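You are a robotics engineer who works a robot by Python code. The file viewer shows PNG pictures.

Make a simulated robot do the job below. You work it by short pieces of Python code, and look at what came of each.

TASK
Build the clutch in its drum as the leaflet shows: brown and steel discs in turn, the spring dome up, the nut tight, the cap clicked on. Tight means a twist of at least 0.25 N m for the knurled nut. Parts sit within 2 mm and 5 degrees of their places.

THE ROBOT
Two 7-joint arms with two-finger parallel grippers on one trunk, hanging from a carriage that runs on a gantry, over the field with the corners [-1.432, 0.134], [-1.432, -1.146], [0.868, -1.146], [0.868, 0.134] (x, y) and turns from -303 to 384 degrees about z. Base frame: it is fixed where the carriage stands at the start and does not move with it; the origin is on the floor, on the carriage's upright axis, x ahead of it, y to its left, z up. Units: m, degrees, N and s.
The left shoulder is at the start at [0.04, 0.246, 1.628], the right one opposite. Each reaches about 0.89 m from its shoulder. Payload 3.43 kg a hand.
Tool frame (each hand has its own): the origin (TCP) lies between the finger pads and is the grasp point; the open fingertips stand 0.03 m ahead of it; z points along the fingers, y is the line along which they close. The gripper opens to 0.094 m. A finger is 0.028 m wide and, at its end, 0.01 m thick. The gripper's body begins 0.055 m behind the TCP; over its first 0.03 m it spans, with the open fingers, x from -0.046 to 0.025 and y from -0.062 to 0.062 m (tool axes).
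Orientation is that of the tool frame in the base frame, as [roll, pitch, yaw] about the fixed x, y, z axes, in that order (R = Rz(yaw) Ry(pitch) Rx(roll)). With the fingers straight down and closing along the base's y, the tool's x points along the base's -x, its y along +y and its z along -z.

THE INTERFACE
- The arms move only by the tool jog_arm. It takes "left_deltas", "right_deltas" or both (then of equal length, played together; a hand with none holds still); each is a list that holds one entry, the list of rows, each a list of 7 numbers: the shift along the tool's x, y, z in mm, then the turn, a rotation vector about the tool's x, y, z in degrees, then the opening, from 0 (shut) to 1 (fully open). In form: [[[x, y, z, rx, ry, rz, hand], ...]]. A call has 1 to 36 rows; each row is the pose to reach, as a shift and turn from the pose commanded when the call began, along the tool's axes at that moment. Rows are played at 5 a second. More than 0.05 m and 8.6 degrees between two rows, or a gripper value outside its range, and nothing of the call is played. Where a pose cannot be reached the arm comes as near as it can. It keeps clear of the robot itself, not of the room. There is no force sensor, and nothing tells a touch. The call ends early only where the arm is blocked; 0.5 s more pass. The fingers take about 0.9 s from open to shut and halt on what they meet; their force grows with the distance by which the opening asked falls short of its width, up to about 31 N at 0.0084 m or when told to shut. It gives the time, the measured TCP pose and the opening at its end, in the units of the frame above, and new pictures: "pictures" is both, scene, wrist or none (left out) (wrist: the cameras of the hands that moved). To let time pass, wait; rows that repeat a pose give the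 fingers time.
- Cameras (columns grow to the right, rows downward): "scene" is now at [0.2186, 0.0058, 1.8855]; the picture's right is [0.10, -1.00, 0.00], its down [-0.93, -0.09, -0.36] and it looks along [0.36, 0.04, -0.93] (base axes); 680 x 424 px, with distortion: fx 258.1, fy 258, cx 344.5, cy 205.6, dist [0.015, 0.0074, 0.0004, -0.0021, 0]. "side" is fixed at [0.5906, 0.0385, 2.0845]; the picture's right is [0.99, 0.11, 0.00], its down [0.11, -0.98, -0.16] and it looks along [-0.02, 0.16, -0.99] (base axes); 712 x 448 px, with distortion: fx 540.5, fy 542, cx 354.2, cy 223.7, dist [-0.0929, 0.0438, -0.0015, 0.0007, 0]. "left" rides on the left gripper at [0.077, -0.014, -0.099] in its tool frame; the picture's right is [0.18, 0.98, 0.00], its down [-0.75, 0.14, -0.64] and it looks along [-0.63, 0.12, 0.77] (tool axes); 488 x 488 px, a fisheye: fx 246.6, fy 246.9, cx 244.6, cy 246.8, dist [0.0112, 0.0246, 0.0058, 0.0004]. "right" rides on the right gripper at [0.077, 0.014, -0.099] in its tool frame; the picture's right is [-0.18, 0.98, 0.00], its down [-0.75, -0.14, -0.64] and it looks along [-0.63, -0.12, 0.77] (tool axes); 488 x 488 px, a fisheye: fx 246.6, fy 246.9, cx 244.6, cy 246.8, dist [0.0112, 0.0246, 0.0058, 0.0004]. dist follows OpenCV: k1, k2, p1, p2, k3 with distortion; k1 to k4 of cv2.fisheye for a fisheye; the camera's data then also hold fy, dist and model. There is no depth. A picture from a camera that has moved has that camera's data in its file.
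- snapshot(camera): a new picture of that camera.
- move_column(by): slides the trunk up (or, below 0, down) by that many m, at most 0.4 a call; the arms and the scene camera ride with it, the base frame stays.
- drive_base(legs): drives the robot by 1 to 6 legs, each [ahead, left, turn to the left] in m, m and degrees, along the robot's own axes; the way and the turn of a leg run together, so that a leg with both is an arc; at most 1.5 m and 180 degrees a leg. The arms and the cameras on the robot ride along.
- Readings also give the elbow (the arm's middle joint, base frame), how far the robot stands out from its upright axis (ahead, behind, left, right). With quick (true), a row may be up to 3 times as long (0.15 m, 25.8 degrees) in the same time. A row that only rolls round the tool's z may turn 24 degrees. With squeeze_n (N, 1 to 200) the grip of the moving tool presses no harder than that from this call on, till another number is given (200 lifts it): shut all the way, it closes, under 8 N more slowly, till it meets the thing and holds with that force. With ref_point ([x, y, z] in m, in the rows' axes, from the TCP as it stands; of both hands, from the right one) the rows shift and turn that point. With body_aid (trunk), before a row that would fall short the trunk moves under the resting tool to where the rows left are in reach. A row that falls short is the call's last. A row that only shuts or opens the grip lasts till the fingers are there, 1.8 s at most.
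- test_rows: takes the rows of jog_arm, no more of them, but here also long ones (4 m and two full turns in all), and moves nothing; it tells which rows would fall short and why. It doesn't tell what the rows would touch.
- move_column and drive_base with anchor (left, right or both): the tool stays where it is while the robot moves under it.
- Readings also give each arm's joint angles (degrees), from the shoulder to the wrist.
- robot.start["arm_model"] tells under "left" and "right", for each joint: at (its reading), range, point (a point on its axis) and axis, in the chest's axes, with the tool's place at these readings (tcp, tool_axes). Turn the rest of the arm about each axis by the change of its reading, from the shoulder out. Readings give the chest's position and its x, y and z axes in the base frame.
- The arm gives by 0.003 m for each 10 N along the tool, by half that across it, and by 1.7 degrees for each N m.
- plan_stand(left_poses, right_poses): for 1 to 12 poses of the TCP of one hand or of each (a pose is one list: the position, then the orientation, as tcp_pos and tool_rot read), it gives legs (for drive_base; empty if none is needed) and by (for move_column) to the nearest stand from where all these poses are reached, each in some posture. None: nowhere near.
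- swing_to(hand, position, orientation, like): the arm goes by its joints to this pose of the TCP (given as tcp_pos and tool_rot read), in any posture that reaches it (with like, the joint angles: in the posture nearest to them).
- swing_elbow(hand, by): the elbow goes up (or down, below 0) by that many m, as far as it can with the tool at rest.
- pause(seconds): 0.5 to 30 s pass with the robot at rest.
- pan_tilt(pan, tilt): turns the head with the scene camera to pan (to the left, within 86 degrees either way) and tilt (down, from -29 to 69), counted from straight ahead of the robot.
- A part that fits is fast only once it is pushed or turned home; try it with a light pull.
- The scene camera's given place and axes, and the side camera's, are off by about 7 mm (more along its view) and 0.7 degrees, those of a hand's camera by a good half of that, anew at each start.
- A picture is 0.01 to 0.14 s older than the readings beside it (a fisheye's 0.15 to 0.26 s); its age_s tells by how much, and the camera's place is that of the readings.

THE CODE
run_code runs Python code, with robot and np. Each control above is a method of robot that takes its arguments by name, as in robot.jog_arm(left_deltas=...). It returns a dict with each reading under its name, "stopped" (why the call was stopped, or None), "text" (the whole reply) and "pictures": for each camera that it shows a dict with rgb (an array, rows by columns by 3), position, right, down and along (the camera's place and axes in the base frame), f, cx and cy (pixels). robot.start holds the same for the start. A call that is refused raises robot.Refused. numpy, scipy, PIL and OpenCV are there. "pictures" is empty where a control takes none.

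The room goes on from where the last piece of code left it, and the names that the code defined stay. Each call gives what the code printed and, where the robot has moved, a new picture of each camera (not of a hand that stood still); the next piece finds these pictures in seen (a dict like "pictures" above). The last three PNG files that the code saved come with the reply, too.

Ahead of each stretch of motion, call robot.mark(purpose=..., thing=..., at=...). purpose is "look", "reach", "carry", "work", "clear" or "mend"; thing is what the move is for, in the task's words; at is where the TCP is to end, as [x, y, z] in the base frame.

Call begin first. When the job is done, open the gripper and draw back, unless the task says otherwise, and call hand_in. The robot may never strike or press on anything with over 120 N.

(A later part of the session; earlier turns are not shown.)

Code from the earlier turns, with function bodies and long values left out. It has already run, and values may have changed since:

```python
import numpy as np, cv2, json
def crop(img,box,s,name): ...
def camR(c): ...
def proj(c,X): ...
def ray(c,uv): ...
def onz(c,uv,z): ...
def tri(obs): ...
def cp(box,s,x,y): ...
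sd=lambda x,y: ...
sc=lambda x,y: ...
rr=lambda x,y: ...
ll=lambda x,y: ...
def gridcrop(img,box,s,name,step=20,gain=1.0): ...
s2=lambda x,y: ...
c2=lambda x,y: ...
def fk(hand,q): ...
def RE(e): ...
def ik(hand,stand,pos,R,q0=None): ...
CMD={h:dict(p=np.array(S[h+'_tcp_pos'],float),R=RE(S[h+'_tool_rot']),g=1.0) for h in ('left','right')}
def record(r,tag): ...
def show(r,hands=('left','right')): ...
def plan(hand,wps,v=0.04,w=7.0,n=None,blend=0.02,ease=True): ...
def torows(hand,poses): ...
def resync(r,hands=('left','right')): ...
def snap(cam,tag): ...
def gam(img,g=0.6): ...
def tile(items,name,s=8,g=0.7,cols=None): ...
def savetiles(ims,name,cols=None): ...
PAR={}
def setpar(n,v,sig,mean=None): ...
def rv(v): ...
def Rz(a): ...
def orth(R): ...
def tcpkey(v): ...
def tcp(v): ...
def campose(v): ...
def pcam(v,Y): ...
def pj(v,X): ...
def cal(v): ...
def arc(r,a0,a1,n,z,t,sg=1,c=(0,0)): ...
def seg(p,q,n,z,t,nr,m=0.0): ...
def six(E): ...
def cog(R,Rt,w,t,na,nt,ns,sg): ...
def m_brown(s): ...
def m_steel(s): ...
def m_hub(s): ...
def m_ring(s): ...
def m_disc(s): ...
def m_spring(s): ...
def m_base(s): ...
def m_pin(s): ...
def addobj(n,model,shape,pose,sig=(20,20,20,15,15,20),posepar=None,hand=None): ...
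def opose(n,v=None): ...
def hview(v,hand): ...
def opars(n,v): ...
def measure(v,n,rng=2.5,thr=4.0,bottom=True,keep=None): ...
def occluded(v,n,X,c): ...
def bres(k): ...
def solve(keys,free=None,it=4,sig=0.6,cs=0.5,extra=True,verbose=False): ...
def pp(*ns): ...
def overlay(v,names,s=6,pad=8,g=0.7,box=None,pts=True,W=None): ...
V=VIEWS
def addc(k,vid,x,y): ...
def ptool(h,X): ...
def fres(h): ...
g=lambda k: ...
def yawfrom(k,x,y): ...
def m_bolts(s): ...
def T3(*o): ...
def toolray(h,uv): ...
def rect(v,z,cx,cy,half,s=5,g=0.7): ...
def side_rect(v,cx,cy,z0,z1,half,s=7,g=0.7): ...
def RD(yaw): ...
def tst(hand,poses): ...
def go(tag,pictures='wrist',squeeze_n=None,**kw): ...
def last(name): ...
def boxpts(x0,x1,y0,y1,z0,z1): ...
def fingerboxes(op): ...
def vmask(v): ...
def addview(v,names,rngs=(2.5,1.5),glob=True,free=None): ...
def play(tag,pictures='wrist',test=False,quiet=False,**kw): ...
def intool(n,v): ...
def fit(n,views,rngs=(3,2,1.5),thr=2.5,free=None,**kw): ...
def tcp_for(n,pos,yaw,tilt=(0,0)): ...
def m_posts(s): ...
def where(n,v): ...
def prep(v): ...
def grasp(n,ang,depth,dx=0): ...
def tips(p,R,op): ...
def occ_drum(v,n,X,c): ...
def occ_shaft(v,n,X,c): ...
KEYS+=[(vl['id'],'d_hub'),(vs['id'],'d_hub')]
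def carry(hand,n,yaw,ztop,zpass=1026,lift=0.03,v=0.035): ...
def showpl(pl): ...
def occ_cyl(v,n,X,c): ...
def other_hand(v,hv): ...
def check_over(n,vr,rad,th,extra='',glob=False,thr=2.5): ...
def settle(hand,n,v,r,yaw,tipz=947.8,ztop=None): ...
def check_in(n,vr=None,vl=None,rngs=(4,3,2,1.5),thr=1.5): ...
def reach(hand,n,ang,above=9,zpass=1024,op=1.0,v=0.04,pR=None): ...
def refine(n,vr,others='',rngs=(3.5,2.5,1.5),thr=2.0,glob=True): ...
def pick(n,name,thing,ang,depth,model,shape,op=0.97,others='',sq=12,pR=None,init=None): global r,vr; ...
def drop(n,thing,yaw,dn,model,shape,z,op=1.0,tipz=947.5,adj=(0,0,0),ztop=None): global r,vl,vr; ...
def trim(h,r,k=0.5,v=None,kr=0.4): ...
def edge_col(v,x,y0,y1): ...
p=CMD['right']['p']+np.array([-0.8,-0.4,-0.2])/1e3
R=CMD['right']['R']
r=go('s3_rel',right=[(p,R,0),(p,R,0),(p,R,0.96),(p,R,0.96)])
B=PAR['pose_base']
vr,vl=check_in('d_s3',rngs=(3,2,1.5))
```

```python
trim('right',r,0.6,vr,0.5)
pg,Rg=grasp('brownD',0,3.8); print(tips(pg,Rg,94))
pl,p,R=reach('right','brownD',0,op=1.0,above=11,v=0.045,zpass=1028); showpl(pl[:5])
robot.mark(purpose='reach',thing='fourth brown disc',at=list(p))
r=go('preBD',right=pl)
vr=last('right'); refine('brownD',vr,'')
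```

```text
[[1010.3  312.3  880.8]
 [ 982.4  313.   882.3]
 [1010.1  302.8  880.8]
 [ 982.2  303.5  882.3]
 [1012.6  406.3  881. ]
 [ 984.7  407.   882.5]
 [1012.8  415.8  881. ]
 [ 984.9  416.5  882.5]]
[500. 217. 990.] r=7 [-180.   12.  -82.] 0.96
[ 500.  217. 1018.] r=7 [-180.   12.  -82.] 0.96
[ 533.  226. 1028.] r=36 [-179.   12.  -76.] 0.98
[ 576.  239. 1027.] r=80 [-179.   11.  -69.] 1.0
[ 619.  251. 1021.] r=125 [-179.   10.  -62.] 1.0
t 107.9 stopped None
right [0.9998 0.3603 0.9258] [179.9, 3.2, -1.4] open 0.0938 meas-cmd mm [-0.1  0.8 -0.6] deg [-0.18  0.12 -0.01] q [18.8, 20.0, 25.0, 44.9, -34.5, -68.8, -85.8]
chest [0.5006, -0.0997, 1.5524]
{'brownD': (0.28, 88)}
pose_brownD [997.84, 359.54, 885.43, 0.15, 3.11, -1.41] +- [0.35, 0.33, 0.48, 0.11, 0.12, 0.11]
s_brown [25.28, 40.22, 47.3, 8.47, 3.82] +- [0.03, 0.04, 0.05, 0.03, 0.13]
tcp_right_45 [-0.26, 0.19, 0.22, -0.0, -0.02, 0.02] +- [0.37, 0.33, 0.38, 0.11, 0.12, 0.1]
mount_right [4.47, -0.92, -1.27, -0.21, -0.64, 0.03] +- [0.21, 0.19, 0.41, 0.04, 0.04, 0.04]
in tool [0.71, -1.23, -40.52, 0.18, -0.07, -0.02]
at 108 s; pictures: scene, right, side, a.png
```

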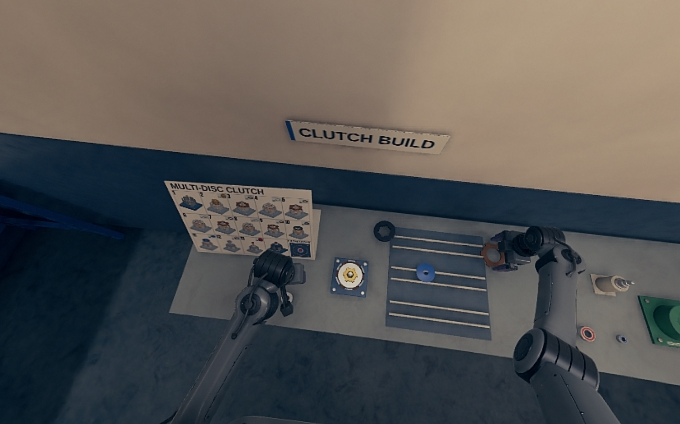

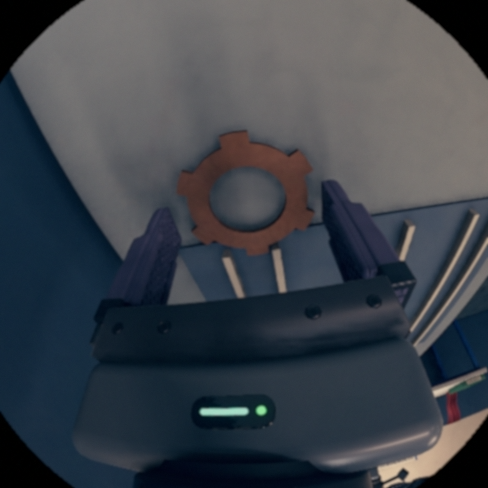

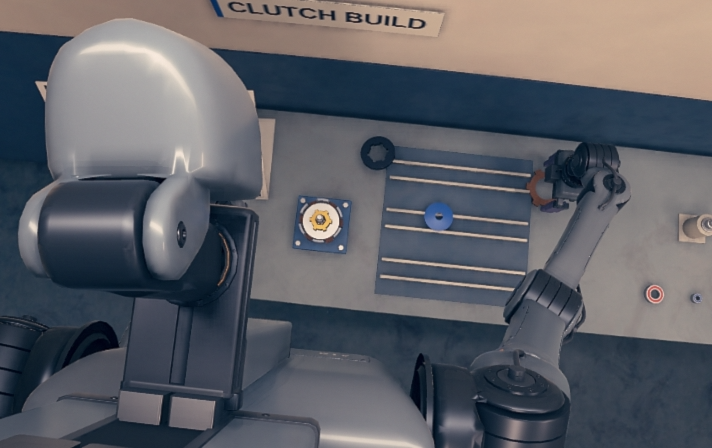

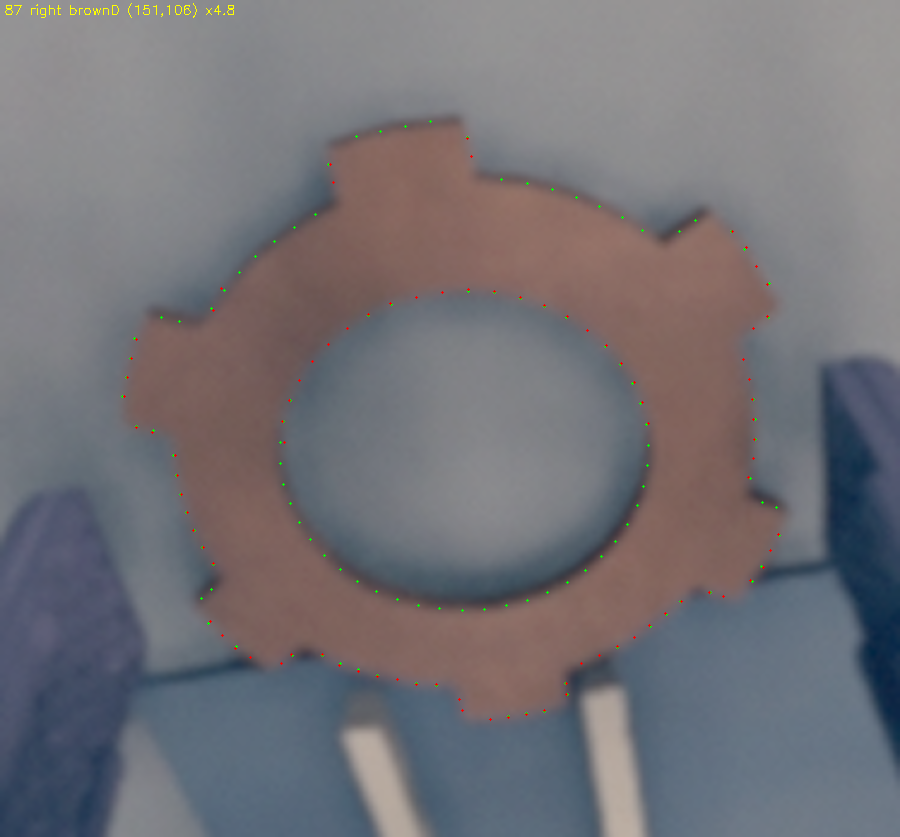

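```python
pick('brownD','in_b4','fourth brown disc',0,3.9,m_brown,'s_brown',op=0.97)
q=PAR['pose_in_b4']; assert 0.079<r['right_opening']<0.083 and -28<q[2]<-24 and abs(q[0])<1.5
trim('right',r,0.5)
pl,p,R=carry('right','in_b4',-60,957,v=0.04); pl=pl+[pl[-1]]
robot.mark(purpose='carry',thing='fourth brown disc',at=list(p))
r=go('b4_over',right=pl)
vr=last('right')
fit('in_b4',[vr],rngs=(3,2))
vl=check_over('in_b4',vr,48,4,extra='black')
```

```text
t 114.2 stopped None
right [1.0002 0.3573 0.91  ] [-180.0, 3.3, -1.4] open 0.0804 meas-cmd mm [ 0.9 -2.2 -1.5] deg [-0.07  0.19  0.01] q [19.7, 20.6, 23.1, 40.9, -32.4, -65.5, -87.2]
chest [0.5006, -0.0997, 1.5524]
in_b4 {88: (0.29, 73)}
pose_in_b4 [0.14, -0.24, -25.13, 0.03, 0.2, -0.16] +- [0.23, 0.1, 0.42, 0.36, 0.42, 0.18]
t 118.2 stopped None
right [0.4984 0.2249 0.9812] [-179.8, -0.2, -59.7] open 0.0803 meas-cmd mm [ 0.5  0.5 -0.9] deg [ 0.12 -0.2   0.12] q [-2.0, 1.9, -40.8, 91.2, 0.0, -88.7, 11.2]
chest [0.5005, -0.0997, 1.5524]
in_b4 {89: (0.33, 67)}
pose_in_b4 [-0.19, -0.14, -25.9, -0.18, -0.15, -0.02] +- [0.21, 0.1, 0.43, 0.32, 0.46, 0.19]
{'base': (0.2, 26), 'posts': (0.27, 35), 'pin': (0.67, 10), 'black': (0.46, 47)}
{'base': (0.2, 31), 'posts': (0.34, 32), 'nut': (0.17, 47), 'cap': (0.21, 33)}
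{(89, 'base'): (0.25, 26), (89, 'posts'): (0.27, 35), (89, 'pin'): (0.82, 10), (89, 'black'): (0.46, 47), (90, 'base'): (0.21, 31), (90, 'posts'): (0.35, 32), (90, 'nut'): (0.18, 47), (90, 'cap'): (0.21, 33), (89, 'in_b4'): (0.3, 67), (90, 'in_b4'): (0.51, 34)}
pose_in_b4 [-0.35, -0.15, -26.37, -0.09, 0.27, 0.04] +- [0.13, 0.09, 0.23, 0.31, 0.3, 0.18]
tcp_right_47 [1.17, 0.01, 1.11, -0.03, -0.07, 0.08] +- [0.11, 0.09, 0.24, 0.07, 0.08, 0.05]
tcp_left_47 [-0.01, -0.61, -0.29, 0.0, -0.06, 0.01] +- [0.22, 0.22, 0.17, 0.09, 0.07, 0.04]
in_b4 rel. drum axis [1.54 1.04] z 956.1 lean [-0.13 -0.09] yaw 0.39
at 118 s; pictures: scene, right, side, a.png
```

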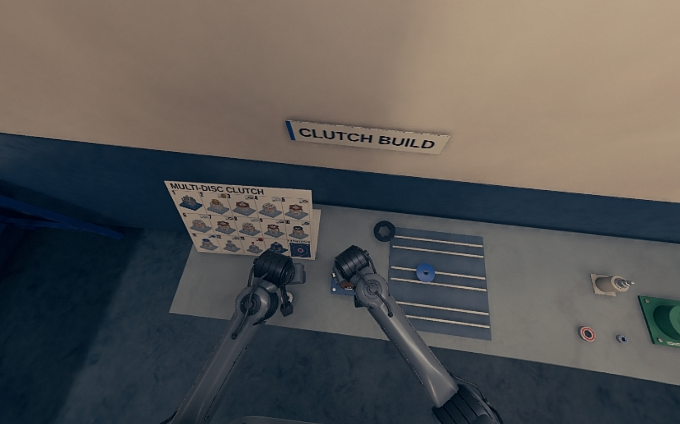

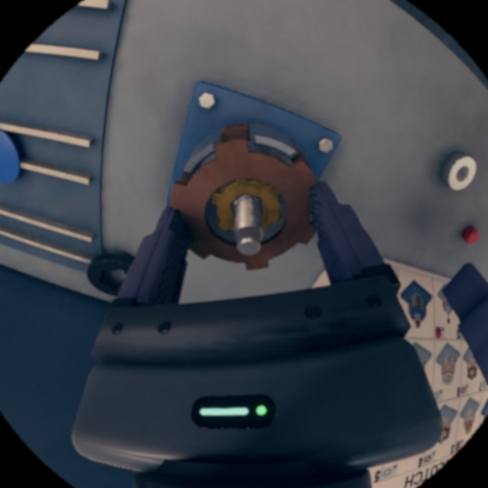

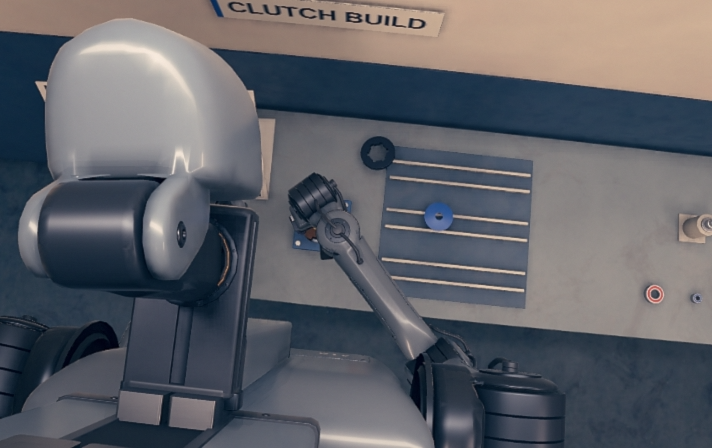

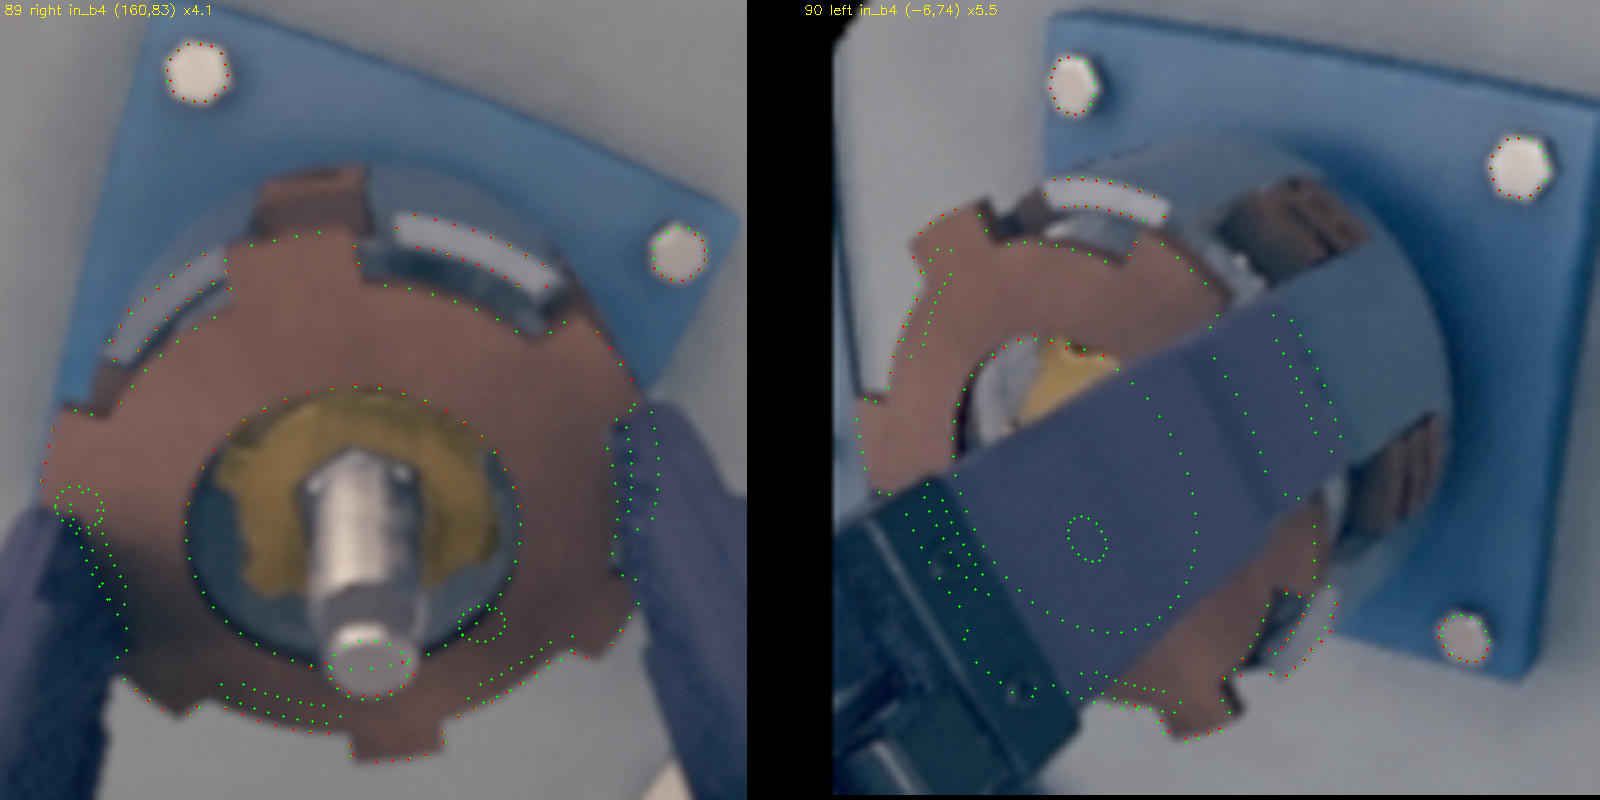

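```python
def drop(n,thing,yaw,dn,model,shape,z,op=1.0,tipz=947.5,adj=(0,0,0),ztop=None):
    global r,vr,vl
    KEYS[:]=[k for k in KEYS if not(k[1]=='pin' and k[0]>=30)]
    p,R=settle('right',n,vr,r,yaw,tipz=tipz,ztop=ztop); p=p+np.array(adj)/1e3
    robot.mark(purpose='carry',thing=thing,at=list(p))
    pl=plan('right',[(p+[0,0,0.0015],R,0),(p,R,0)],v=0.004,blend=0.001)
    r=go(dn+'_rel',right=pl+[(p,R,0),(p,R,op),(p,R,op)])
    B=PAR['pose_base']
    addobj(dn,model,shape,[B[0],B[1],z,0,0,0],sig=(.7,.7,5,3,3,2))
    vr,vl=check_in(dn,rngs=(3,2,1.5))
drop('in_b4','fourth brown disc',-60,'d_b4',m_brown,'s_brown',939.7,tipz=947.7)
```

```text
shift [-1.48 -1.   -4.66] turn [-0.04 -0.03 -0.28]
t 120.3 stopped None
right [0.4951 0.2243 0.9791] [-179.8, -0.2, -60.0] open 0.0937 meas-cmd mm [-2.9  0.4  1.3] deg [ 0.12 -0.06  0.01] q [-1.7, 1.6, -41.2, 90.2, 0.3, -88.0, 11.7]
chest [0.5004, -0.0998, 1.5524]
d_b4 {92: (0.49, 75), 93: (0.43, 25)}
pose_d_b4 [498.07, 224.07, 939.36, 0.37, 0.37, 0.78] +- [0.11, 0.13, 0.21, 0.34, 0.37, 0.26]
at 120 s; pictures: scene, right, side, b.png
```

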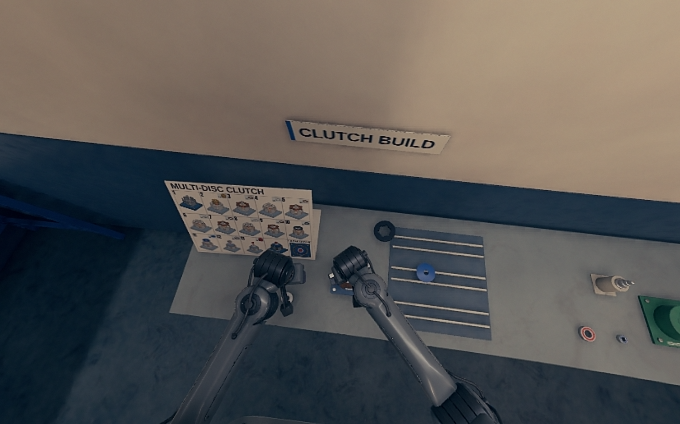

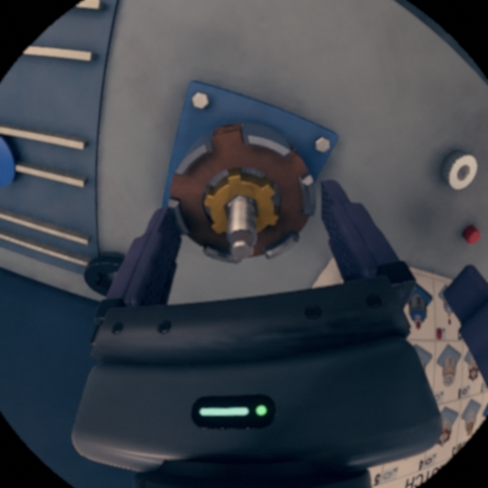

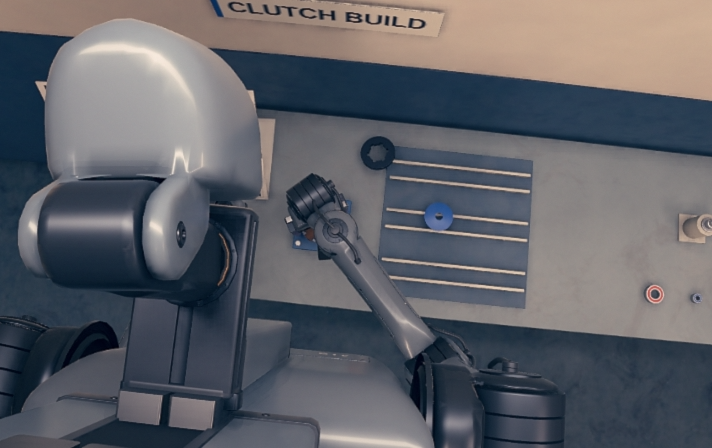

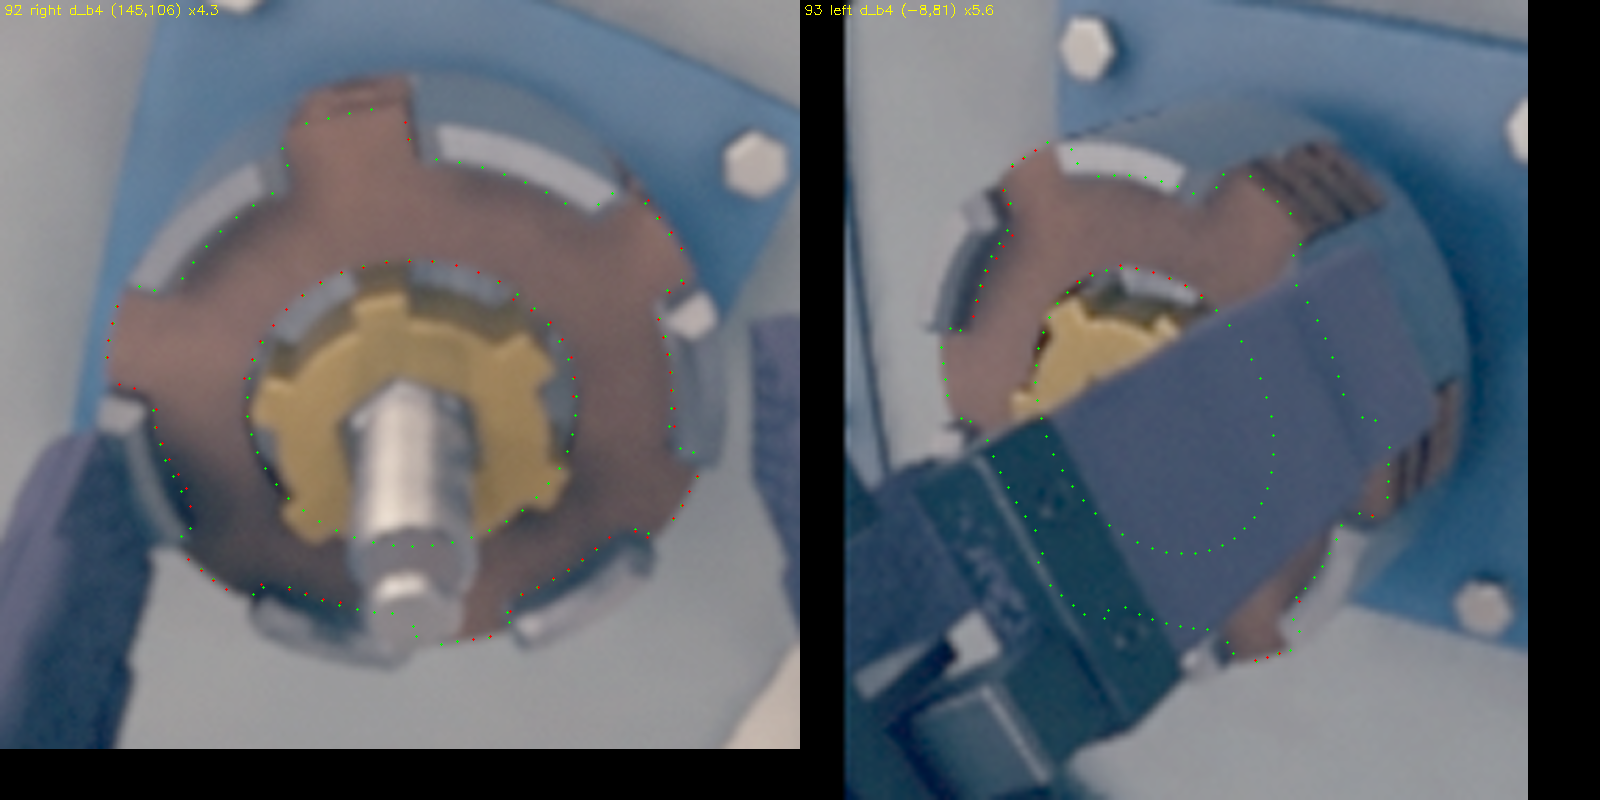

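```python
trim('right',r,0.6,vr,0.5)
pp('pose_black','s_black')
pg,Rg=grasp('black',-94,4.5); print(tips(pg,Rg,90))
pl,p,R=reach('right','black',-94,op=0.98,above=11,v=0.04); showpl(pl)
robot.mark(purpose='reach',thing='black pressure plate',at=list(p))
r=go('preK',right=pl); print(r['stands out'])
vr=last('right'); refine('black',vr,'spring base',thr=1.5)
savetiles([overlay(vr,['black'],W=900,pad=25,g=0.45)],'a.png')
crop(gam(V[21]['rgb'],0.8),(360,120,488,420),5,'b.png')
```

```text
pose_black [604.91, 400.31, 896.56, -4.35, -10.07, 13.89] +- [0.2, 0.23, 0.43, 0.12, 0.12, 0.24]
s_black [20.33, 39.28, 24.34, 4.52, 9.86] +- [0.06, 0.06, 0.07, 0.07, 0.15]
[[564.3 378.2 886.4]
 [559.7 405.7 883.5]
 [555.  376.5 884.9]
 [550.5 404.  882. ]
 [651.7 394.2 900.8]
 [647.1 421.7 897.8]
 [660.9 395.9 902.3]
 [656.3 423.4 899.4]]
[496. 224. 986.] r=2 [-180.   -0.  -60.] 1.0
[ 496.  224. 1010.] r=2 [-180.   -0.  -60.] 1.0
[ 508.  245. 1024.] r=23 [-179.   -1.  -62.] 0.99
[ 528.  280. 1024.] r=63 [-177.   -2.  -66.] 0.98
[ 545.  314. 1014.] r=102 [-176.   -3.  -70.] 0.98
[ 562.  347. 1000.] r=139 [-174.   -5.  -74.] 0.98
[578. 381. 986.] r=177 [-172.   -5.  -78.] 0.98
[592. 405. 968.] r=204 [-171.   -6.  -81.] 0.98
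[596. 404. 945.] r=205 [-171.   -6.  -81.] 0.98
[598. 403. 937.] r=205 [-171.   -6.  -81.] 0.98
t 122.8 stopped None
right [0.5983 0.4031 0.936 ] [-171.0, -5.9, -80.6] open 0.0943 meas-cmd mm [ 0.6 -0.3 -0.8] deg [ 0.05  0.22 -0.03] q [24.7, -5.2, -26.2, 48.3, 3.5, -80.9, 13.0]
chest [0.5006, -0.0998, 1.5524]
[0.569, 0.127, 0.342, 0.308]
{'black': (0.46, 97), 'spring': (0.11, 11)}
pose_black [604.86, 400.27, 896.58, -4.38, -10.09, 13.89] +- [0.19, 0.22, 0.42, 0.11, 0.11, 0.23]
s_black [20.34, 39.28, 24.34, 4.51, 9.89] +- [0.05, 0.06, 0.07, 0.07, 0.14]
tcp_right_49 [0.08, 0.92, 0.13, -0.01, -0.04, 0.02] +- [0.26, 0.26, 0.29, 0.11, 0.1, 0.07]
mount_right [4.41, -0.94, -1.26, -0.21, -0.63, 0.03] +- [0.2, 0.18, 0.4, 0.03, 0.04, 0.04]
in tool [0.73, -0.44, -40.52, 0.18, -0.1, 94.0]
at 123 s; pictures: scene, right, side, a.png, b.png
```

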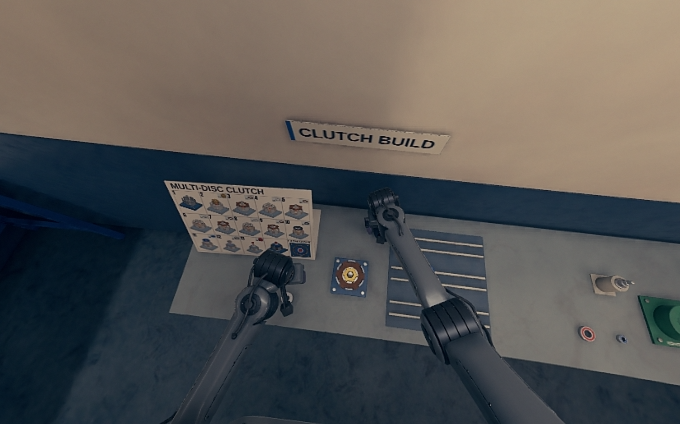

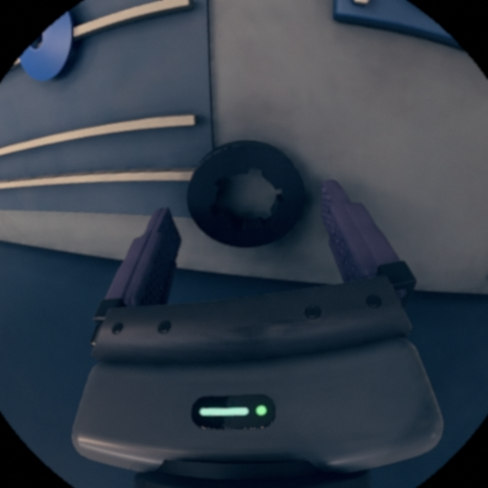

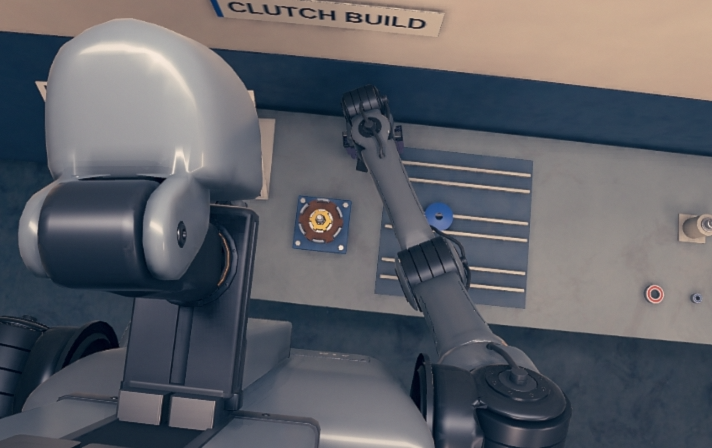

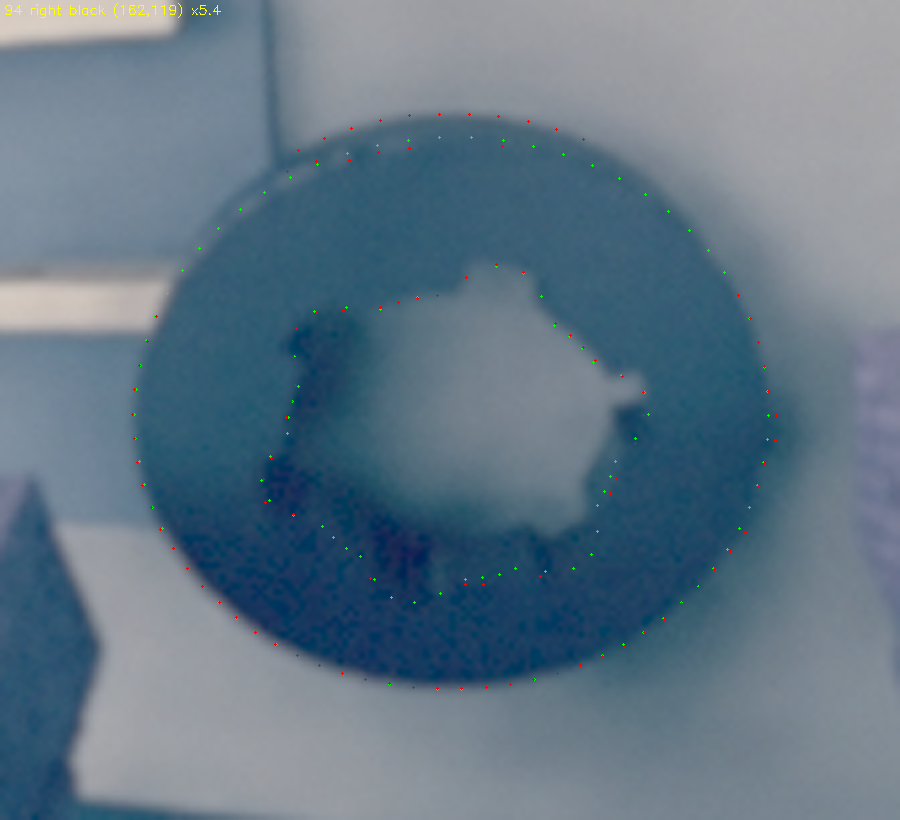

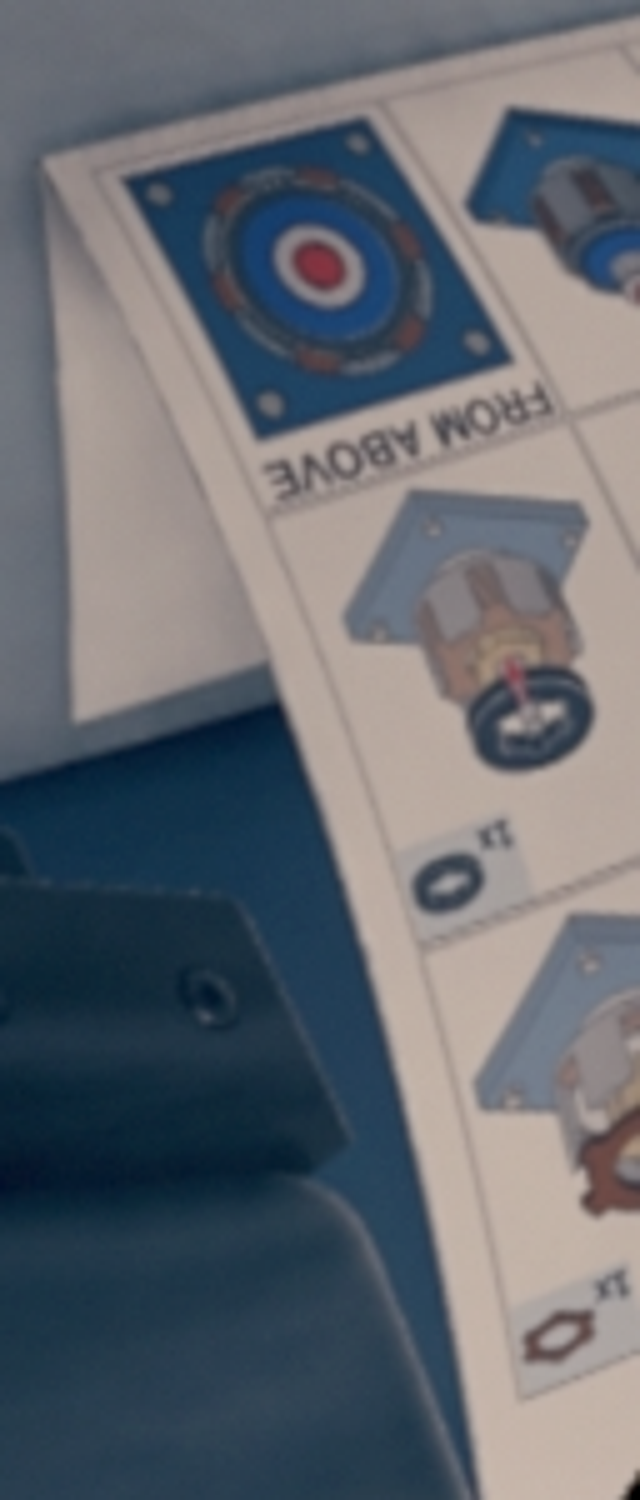

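```python
pick('black','in_k','black pressure plate',-94,5.3,m_steel,'s_black',op=0.93,sq=20)
savetiles([overlay(vr,['in_k'],W=900,pad=25,g=0.45)],'a.png')
```

```text
t 124.8 stopped None
right [0.5998 0.4003 0.9222] [-170.9, -5.9, -80.6] open 0.0786 meas-cmd mm [-0.7 -1.8  1.4] deg [ 0.1   0.14 -0.01] q [25.4, -5.7, -26.2, 44.4, 3.5, -77.9, 13.2]
chest [0.5006, -0.0997, 1.5524]
in_k {95: (0.44, 79)}
pose_in_k [-1.61, -0.34, -24.48, -0.15, -0.15, 94.58] +- [0.23, 0.15, 0.51, 0.45, 0.51, 0.77]
at 125 s; pictures: scene, right, side, a.png
```

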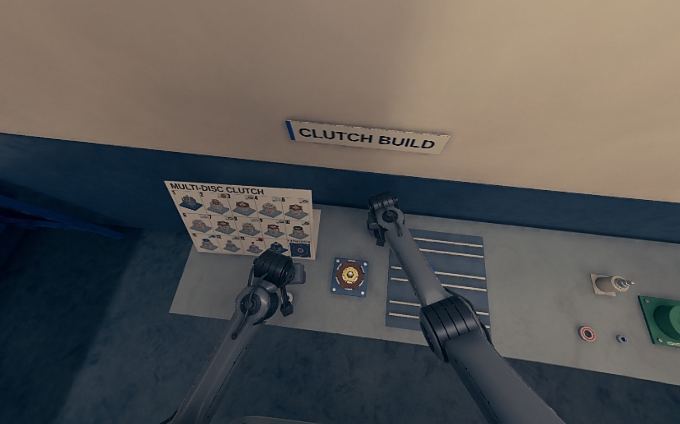

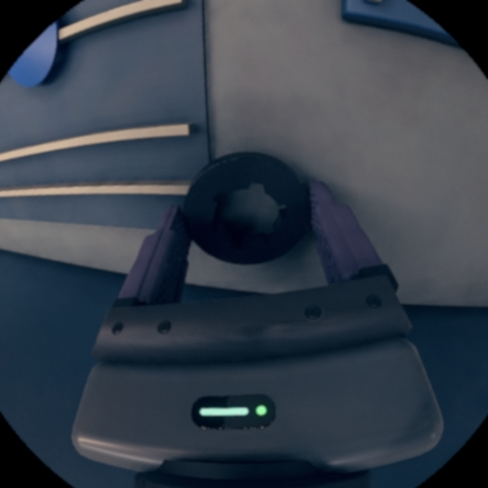

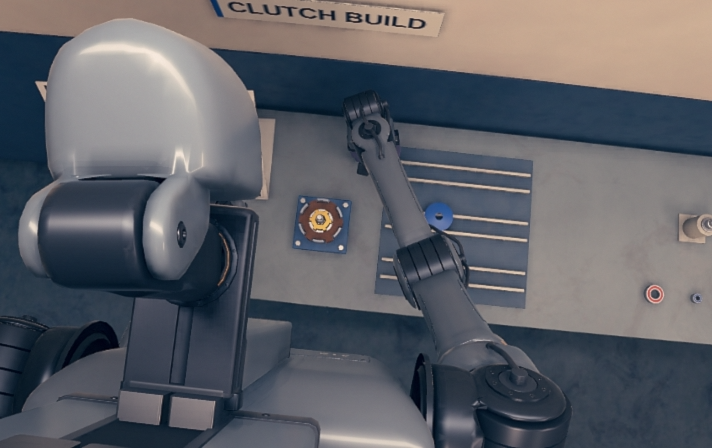

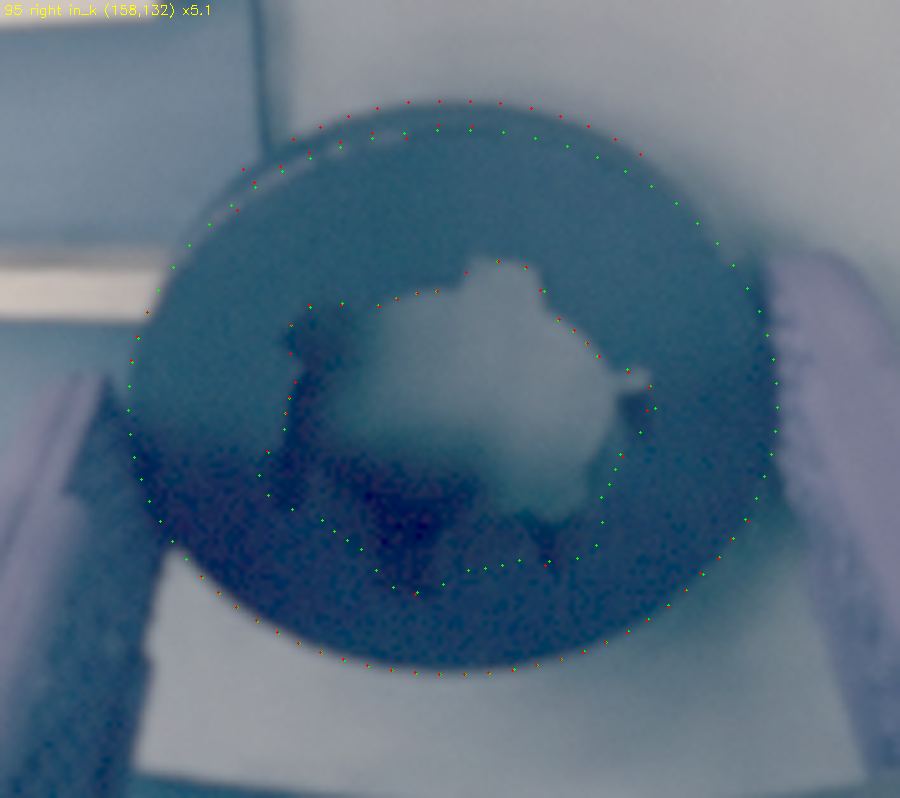

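```python
trim('right',r,0.4)
pl,p,R=carry('right','in_k',-0.2,961,zpass=1031,v=0.032); pl=pl+[pl[-1]]; showpl(pl)
robot.mark(purpose='carry',thing='black pressure plate',at=list(p))
r=go('k_over',right=pl)
vr=last('right')
fit('in_k',[vr],rngs=(3,2),thr=1.5)
vl=check_over('in_k',vr,41,10,extra='spring',thr=1.5)
```

```text
[599. 402. 928.] r=205 [-171.   -6.  -81.] 0.0
[597. 400. 946.] r=202 [-172.   -5.  -82.] 0.0
[596. 396. 976.] r=198 [-174.   -4.  -85.] 0.0
[ 593.  388. 1004.] r=190 [-176.   -2.  -88.] 0.0
[ 579.  364. 1013.] r=161 [-176.   -2.  -89.] 0.0
[ 563.  337. 1019.] r=130 [-177.   -1.  -91.] 0.0
[ 548.  310. 1025.] r=100 [-178.   -1.  -92.] 0.0
[ 533.  283. 1032.] r=69 [-179.   -0.  -93.] 0.0
[ 517.  256. 1033.] r=38 [-179.   -0.  -94.] 0.0
[ 502.  229. 1032.] r=7 [-180.    0.  -95.] 0.0
[ 498.  222. 1011.] r=2 [-180.    0.  -95.] 0.0
[498. 222. 992.] r=2 [-180.    0.  -95.] 0.0
[498. 222. 985.] r=2 [-180.    0.  -95.] 0.0
[498. 222. 985.] r=2 [-180.    0.  -95.] 0.0
t 128.0 stopped None
right [0.4964 0.2226 0.9845] [-180.0, 0.1, -94.8] open 0.0786 meas-cmd mm [-1.4  0.3 -1. ] deg [-0.04  0.16 -0.04] q [-2.0, 1.8, -44.4, 91.6, 16.5, -89.0, 33.6]
chest [0.5006, -0.0998, 1.5524]
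in_k {96: (0.49, 101)}
pose_in_k [-1.74, -0.02, -24.42, -0.21, -0.57, 93.83] +- [0.27, 0.15, 0.5, 0.41, 0.48, 0.64]
{'base': (0.18, 24), 'posts': (0.42, 47), 'pin': (0.39, 11), 'spring': (0.32, 51)}
{'base': (0.23, 31), 'posts': (0.32, 35), 'nut': (0.16, 47), 'cap': (0.2, 33)}
{(96, 'base'): (0.17, 24), (96, 'posts'): (0.42, 47), (96, 'pin'): (0.39, 11), (96, 'spring'): (0.32, 51), (97, 'base'): (0.25, 31), (97, 'posts'): (0.31, 35), (97, 'nut'): (0.16, 47), (97, 'cap'): (0.2, 33), (96, 'in_k'): (0.49, 102), (97, 'in_k'): (0.41, 71)}
pose_in_k [-1.81, -0.04, -24.51, -0.08, -0.51, 93.71] +- [0.17, 0.14, 0.28, 0.34, 0.28, 0.53]
tcp_right_51 [0.31, -1.34, -0.2, 0.01, -0.02, 0.05] +- [0.09, 0.11, 0.2, 0.09, 0.05, 0.04]
tcp_left_51 [0.03, -0.48, -0.35, 0.01, 0.0, -0.02] +- [0.23, 0.21, 0.15, 0.09, 0.07, 0.04]
in_k rel. drum axis [-0.92 -0.97] z 959.8 lean [0.1  0.39] yaw -1.06
at 128 s; pictures: scene, right, side, a.png
```

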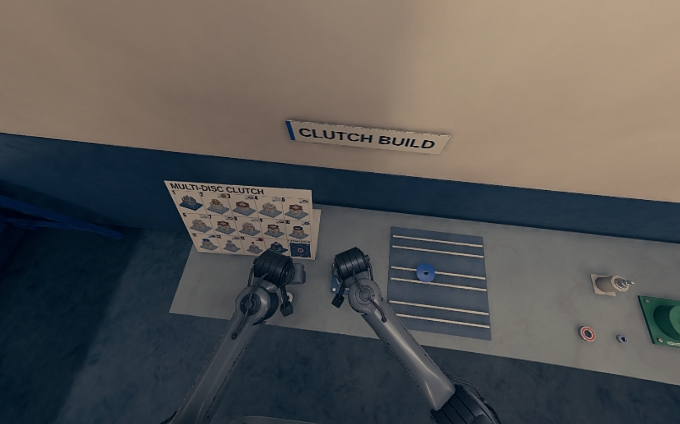

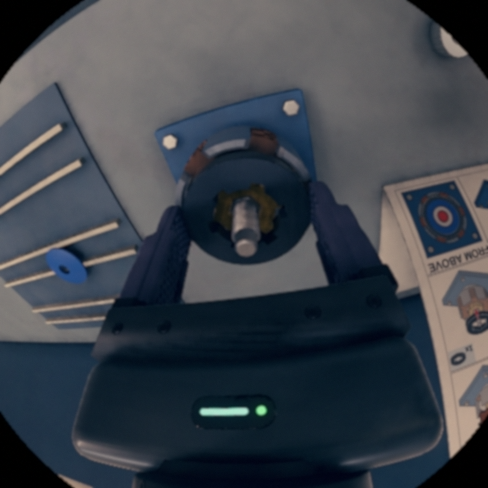

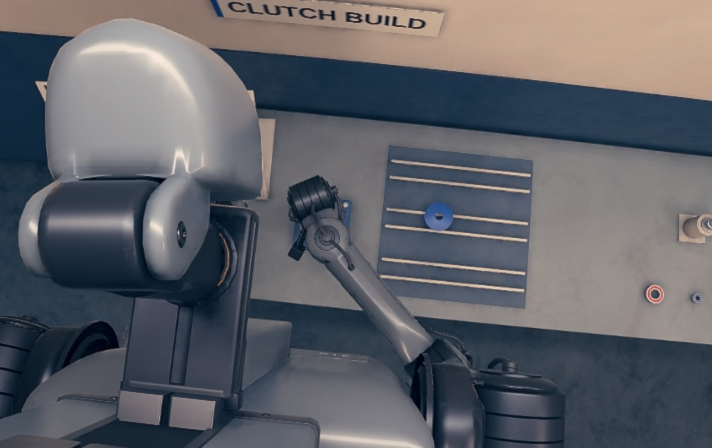

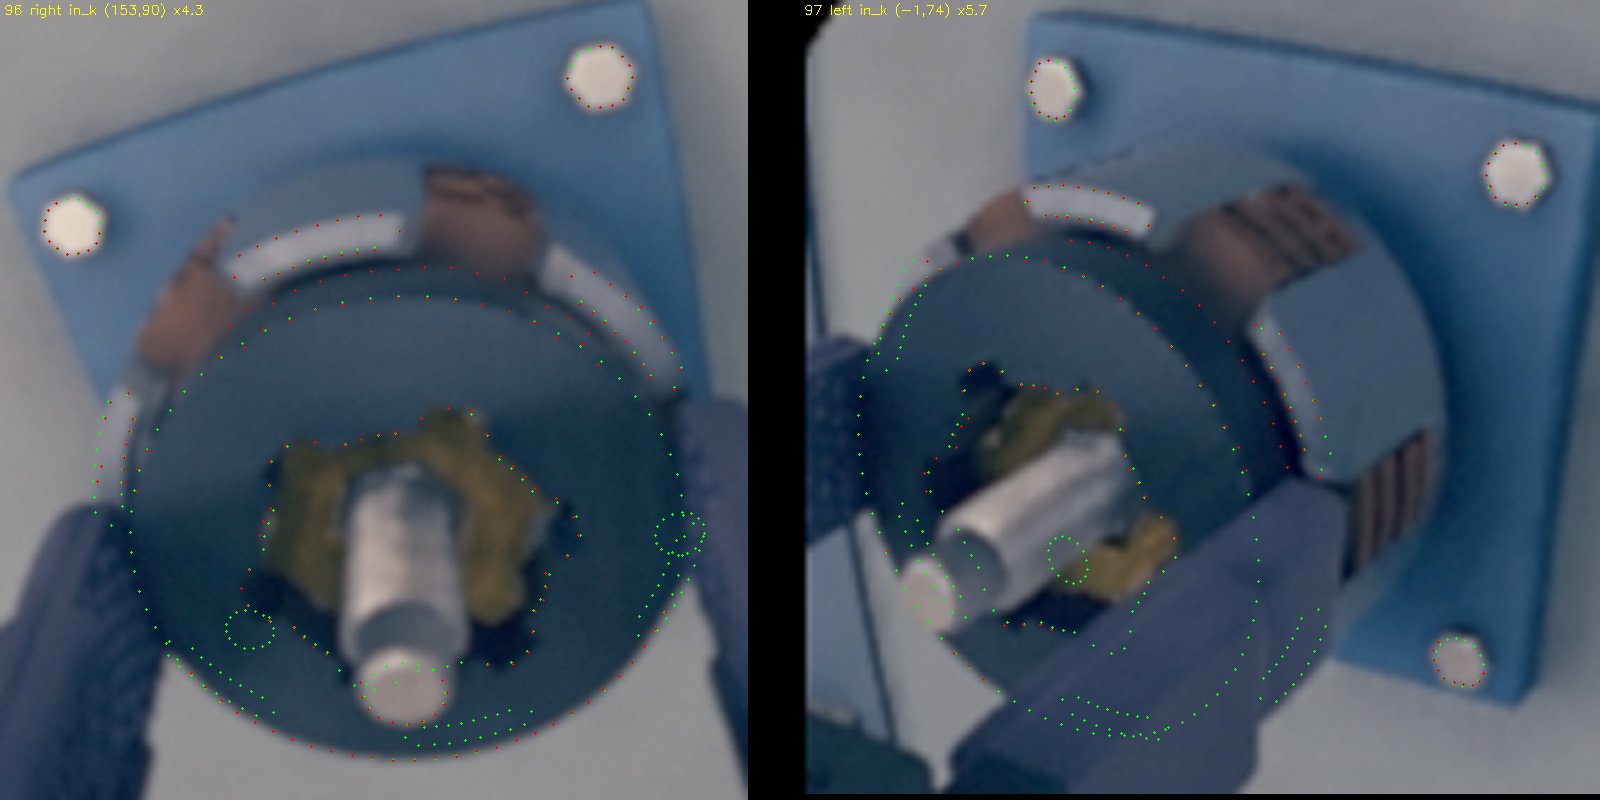

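```python
KEYS[:]=[k for k in KEYS if not(k[1]=='pin' and k[0]>=30)]
p,R=settle('right','in_k',vr,r,-0.1,tipz=947.8)
robot.mark(purpose='carry',thing='black pressure plate',at=list(p))
pl=plan('right',[(p+[0,0,0.005],R,0),(p,R,0)],v=0.003,blend=0.001)
r=go('k_low',right=pl+[pl[-1]])
vr=last('right')
vl=check_over('in_k',vr,41,10,extra='spring',thr=1.5)
```

```text
shift [ 0.91  0.8  -6.37] turn [ 0.37 -0.01  0.96]
t 129.3 stopped None
right [0.4987 0.2233 0.9781] [179.9, 0.5, -93.7] open 0.0786 meas-cmd mm [1.1 1.3 0.1] deg [0.   0.18 0.09] q [-2.2, 1.7, -44.0, 90.7, 15.9, -87.5, 32.8]
chest [0.5006, -0.0997, 1.5524]
{'base': (0.2, 24), 'posts': (0.36, 49), 'pin': (0.65, 10), 'spring': (0.32, 50)}
{'base': (0.22, 31), 'posts': (0.22, 40), 'nut': (0.15, 47), 'cap': (0.09, 33)}
{(98, 'base'): (0.19, 24), (98, 'posts'): (0.37, 49), (98, 'pin'): (0.64, 10), (98, 'spring'): (0.32, 50), (99, 'base'): (0.24, 31), (99, 'posts'): (0.21, 40), (99, 'nut'): (0.15, 47), (99, 'cap'): (0.09, 33), (98, 'in_k'): (0.48, 97), (99, 'in_k'): (0.53, 65)}
pose_in_k [-1.8, -0.03, -24.39, 0.41, -0.27, 93.54] +- [0.19, 0.15, 0.31, 0.35, 0.32, 0.55]
tcp_right_52 [-0.21, -0.97, -0.07, 0.04, -0.02, -0.04] +- [0.08, 0.11, 0.2, 0.09, 0.05, 0.04]
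tcp_left_52 [0.1, -0.67, -0.39, 0.03, -0.03, -0.01] +- [0.23, 0.22, 0.14, 0.09, 0.07, 0.04]
in_k rel. drum axis [0.41 0.23] z 953.8 lean [-0.34 -0.25] yaw -0.22
at 129 s; pictures: scene, right, side, a.png
```

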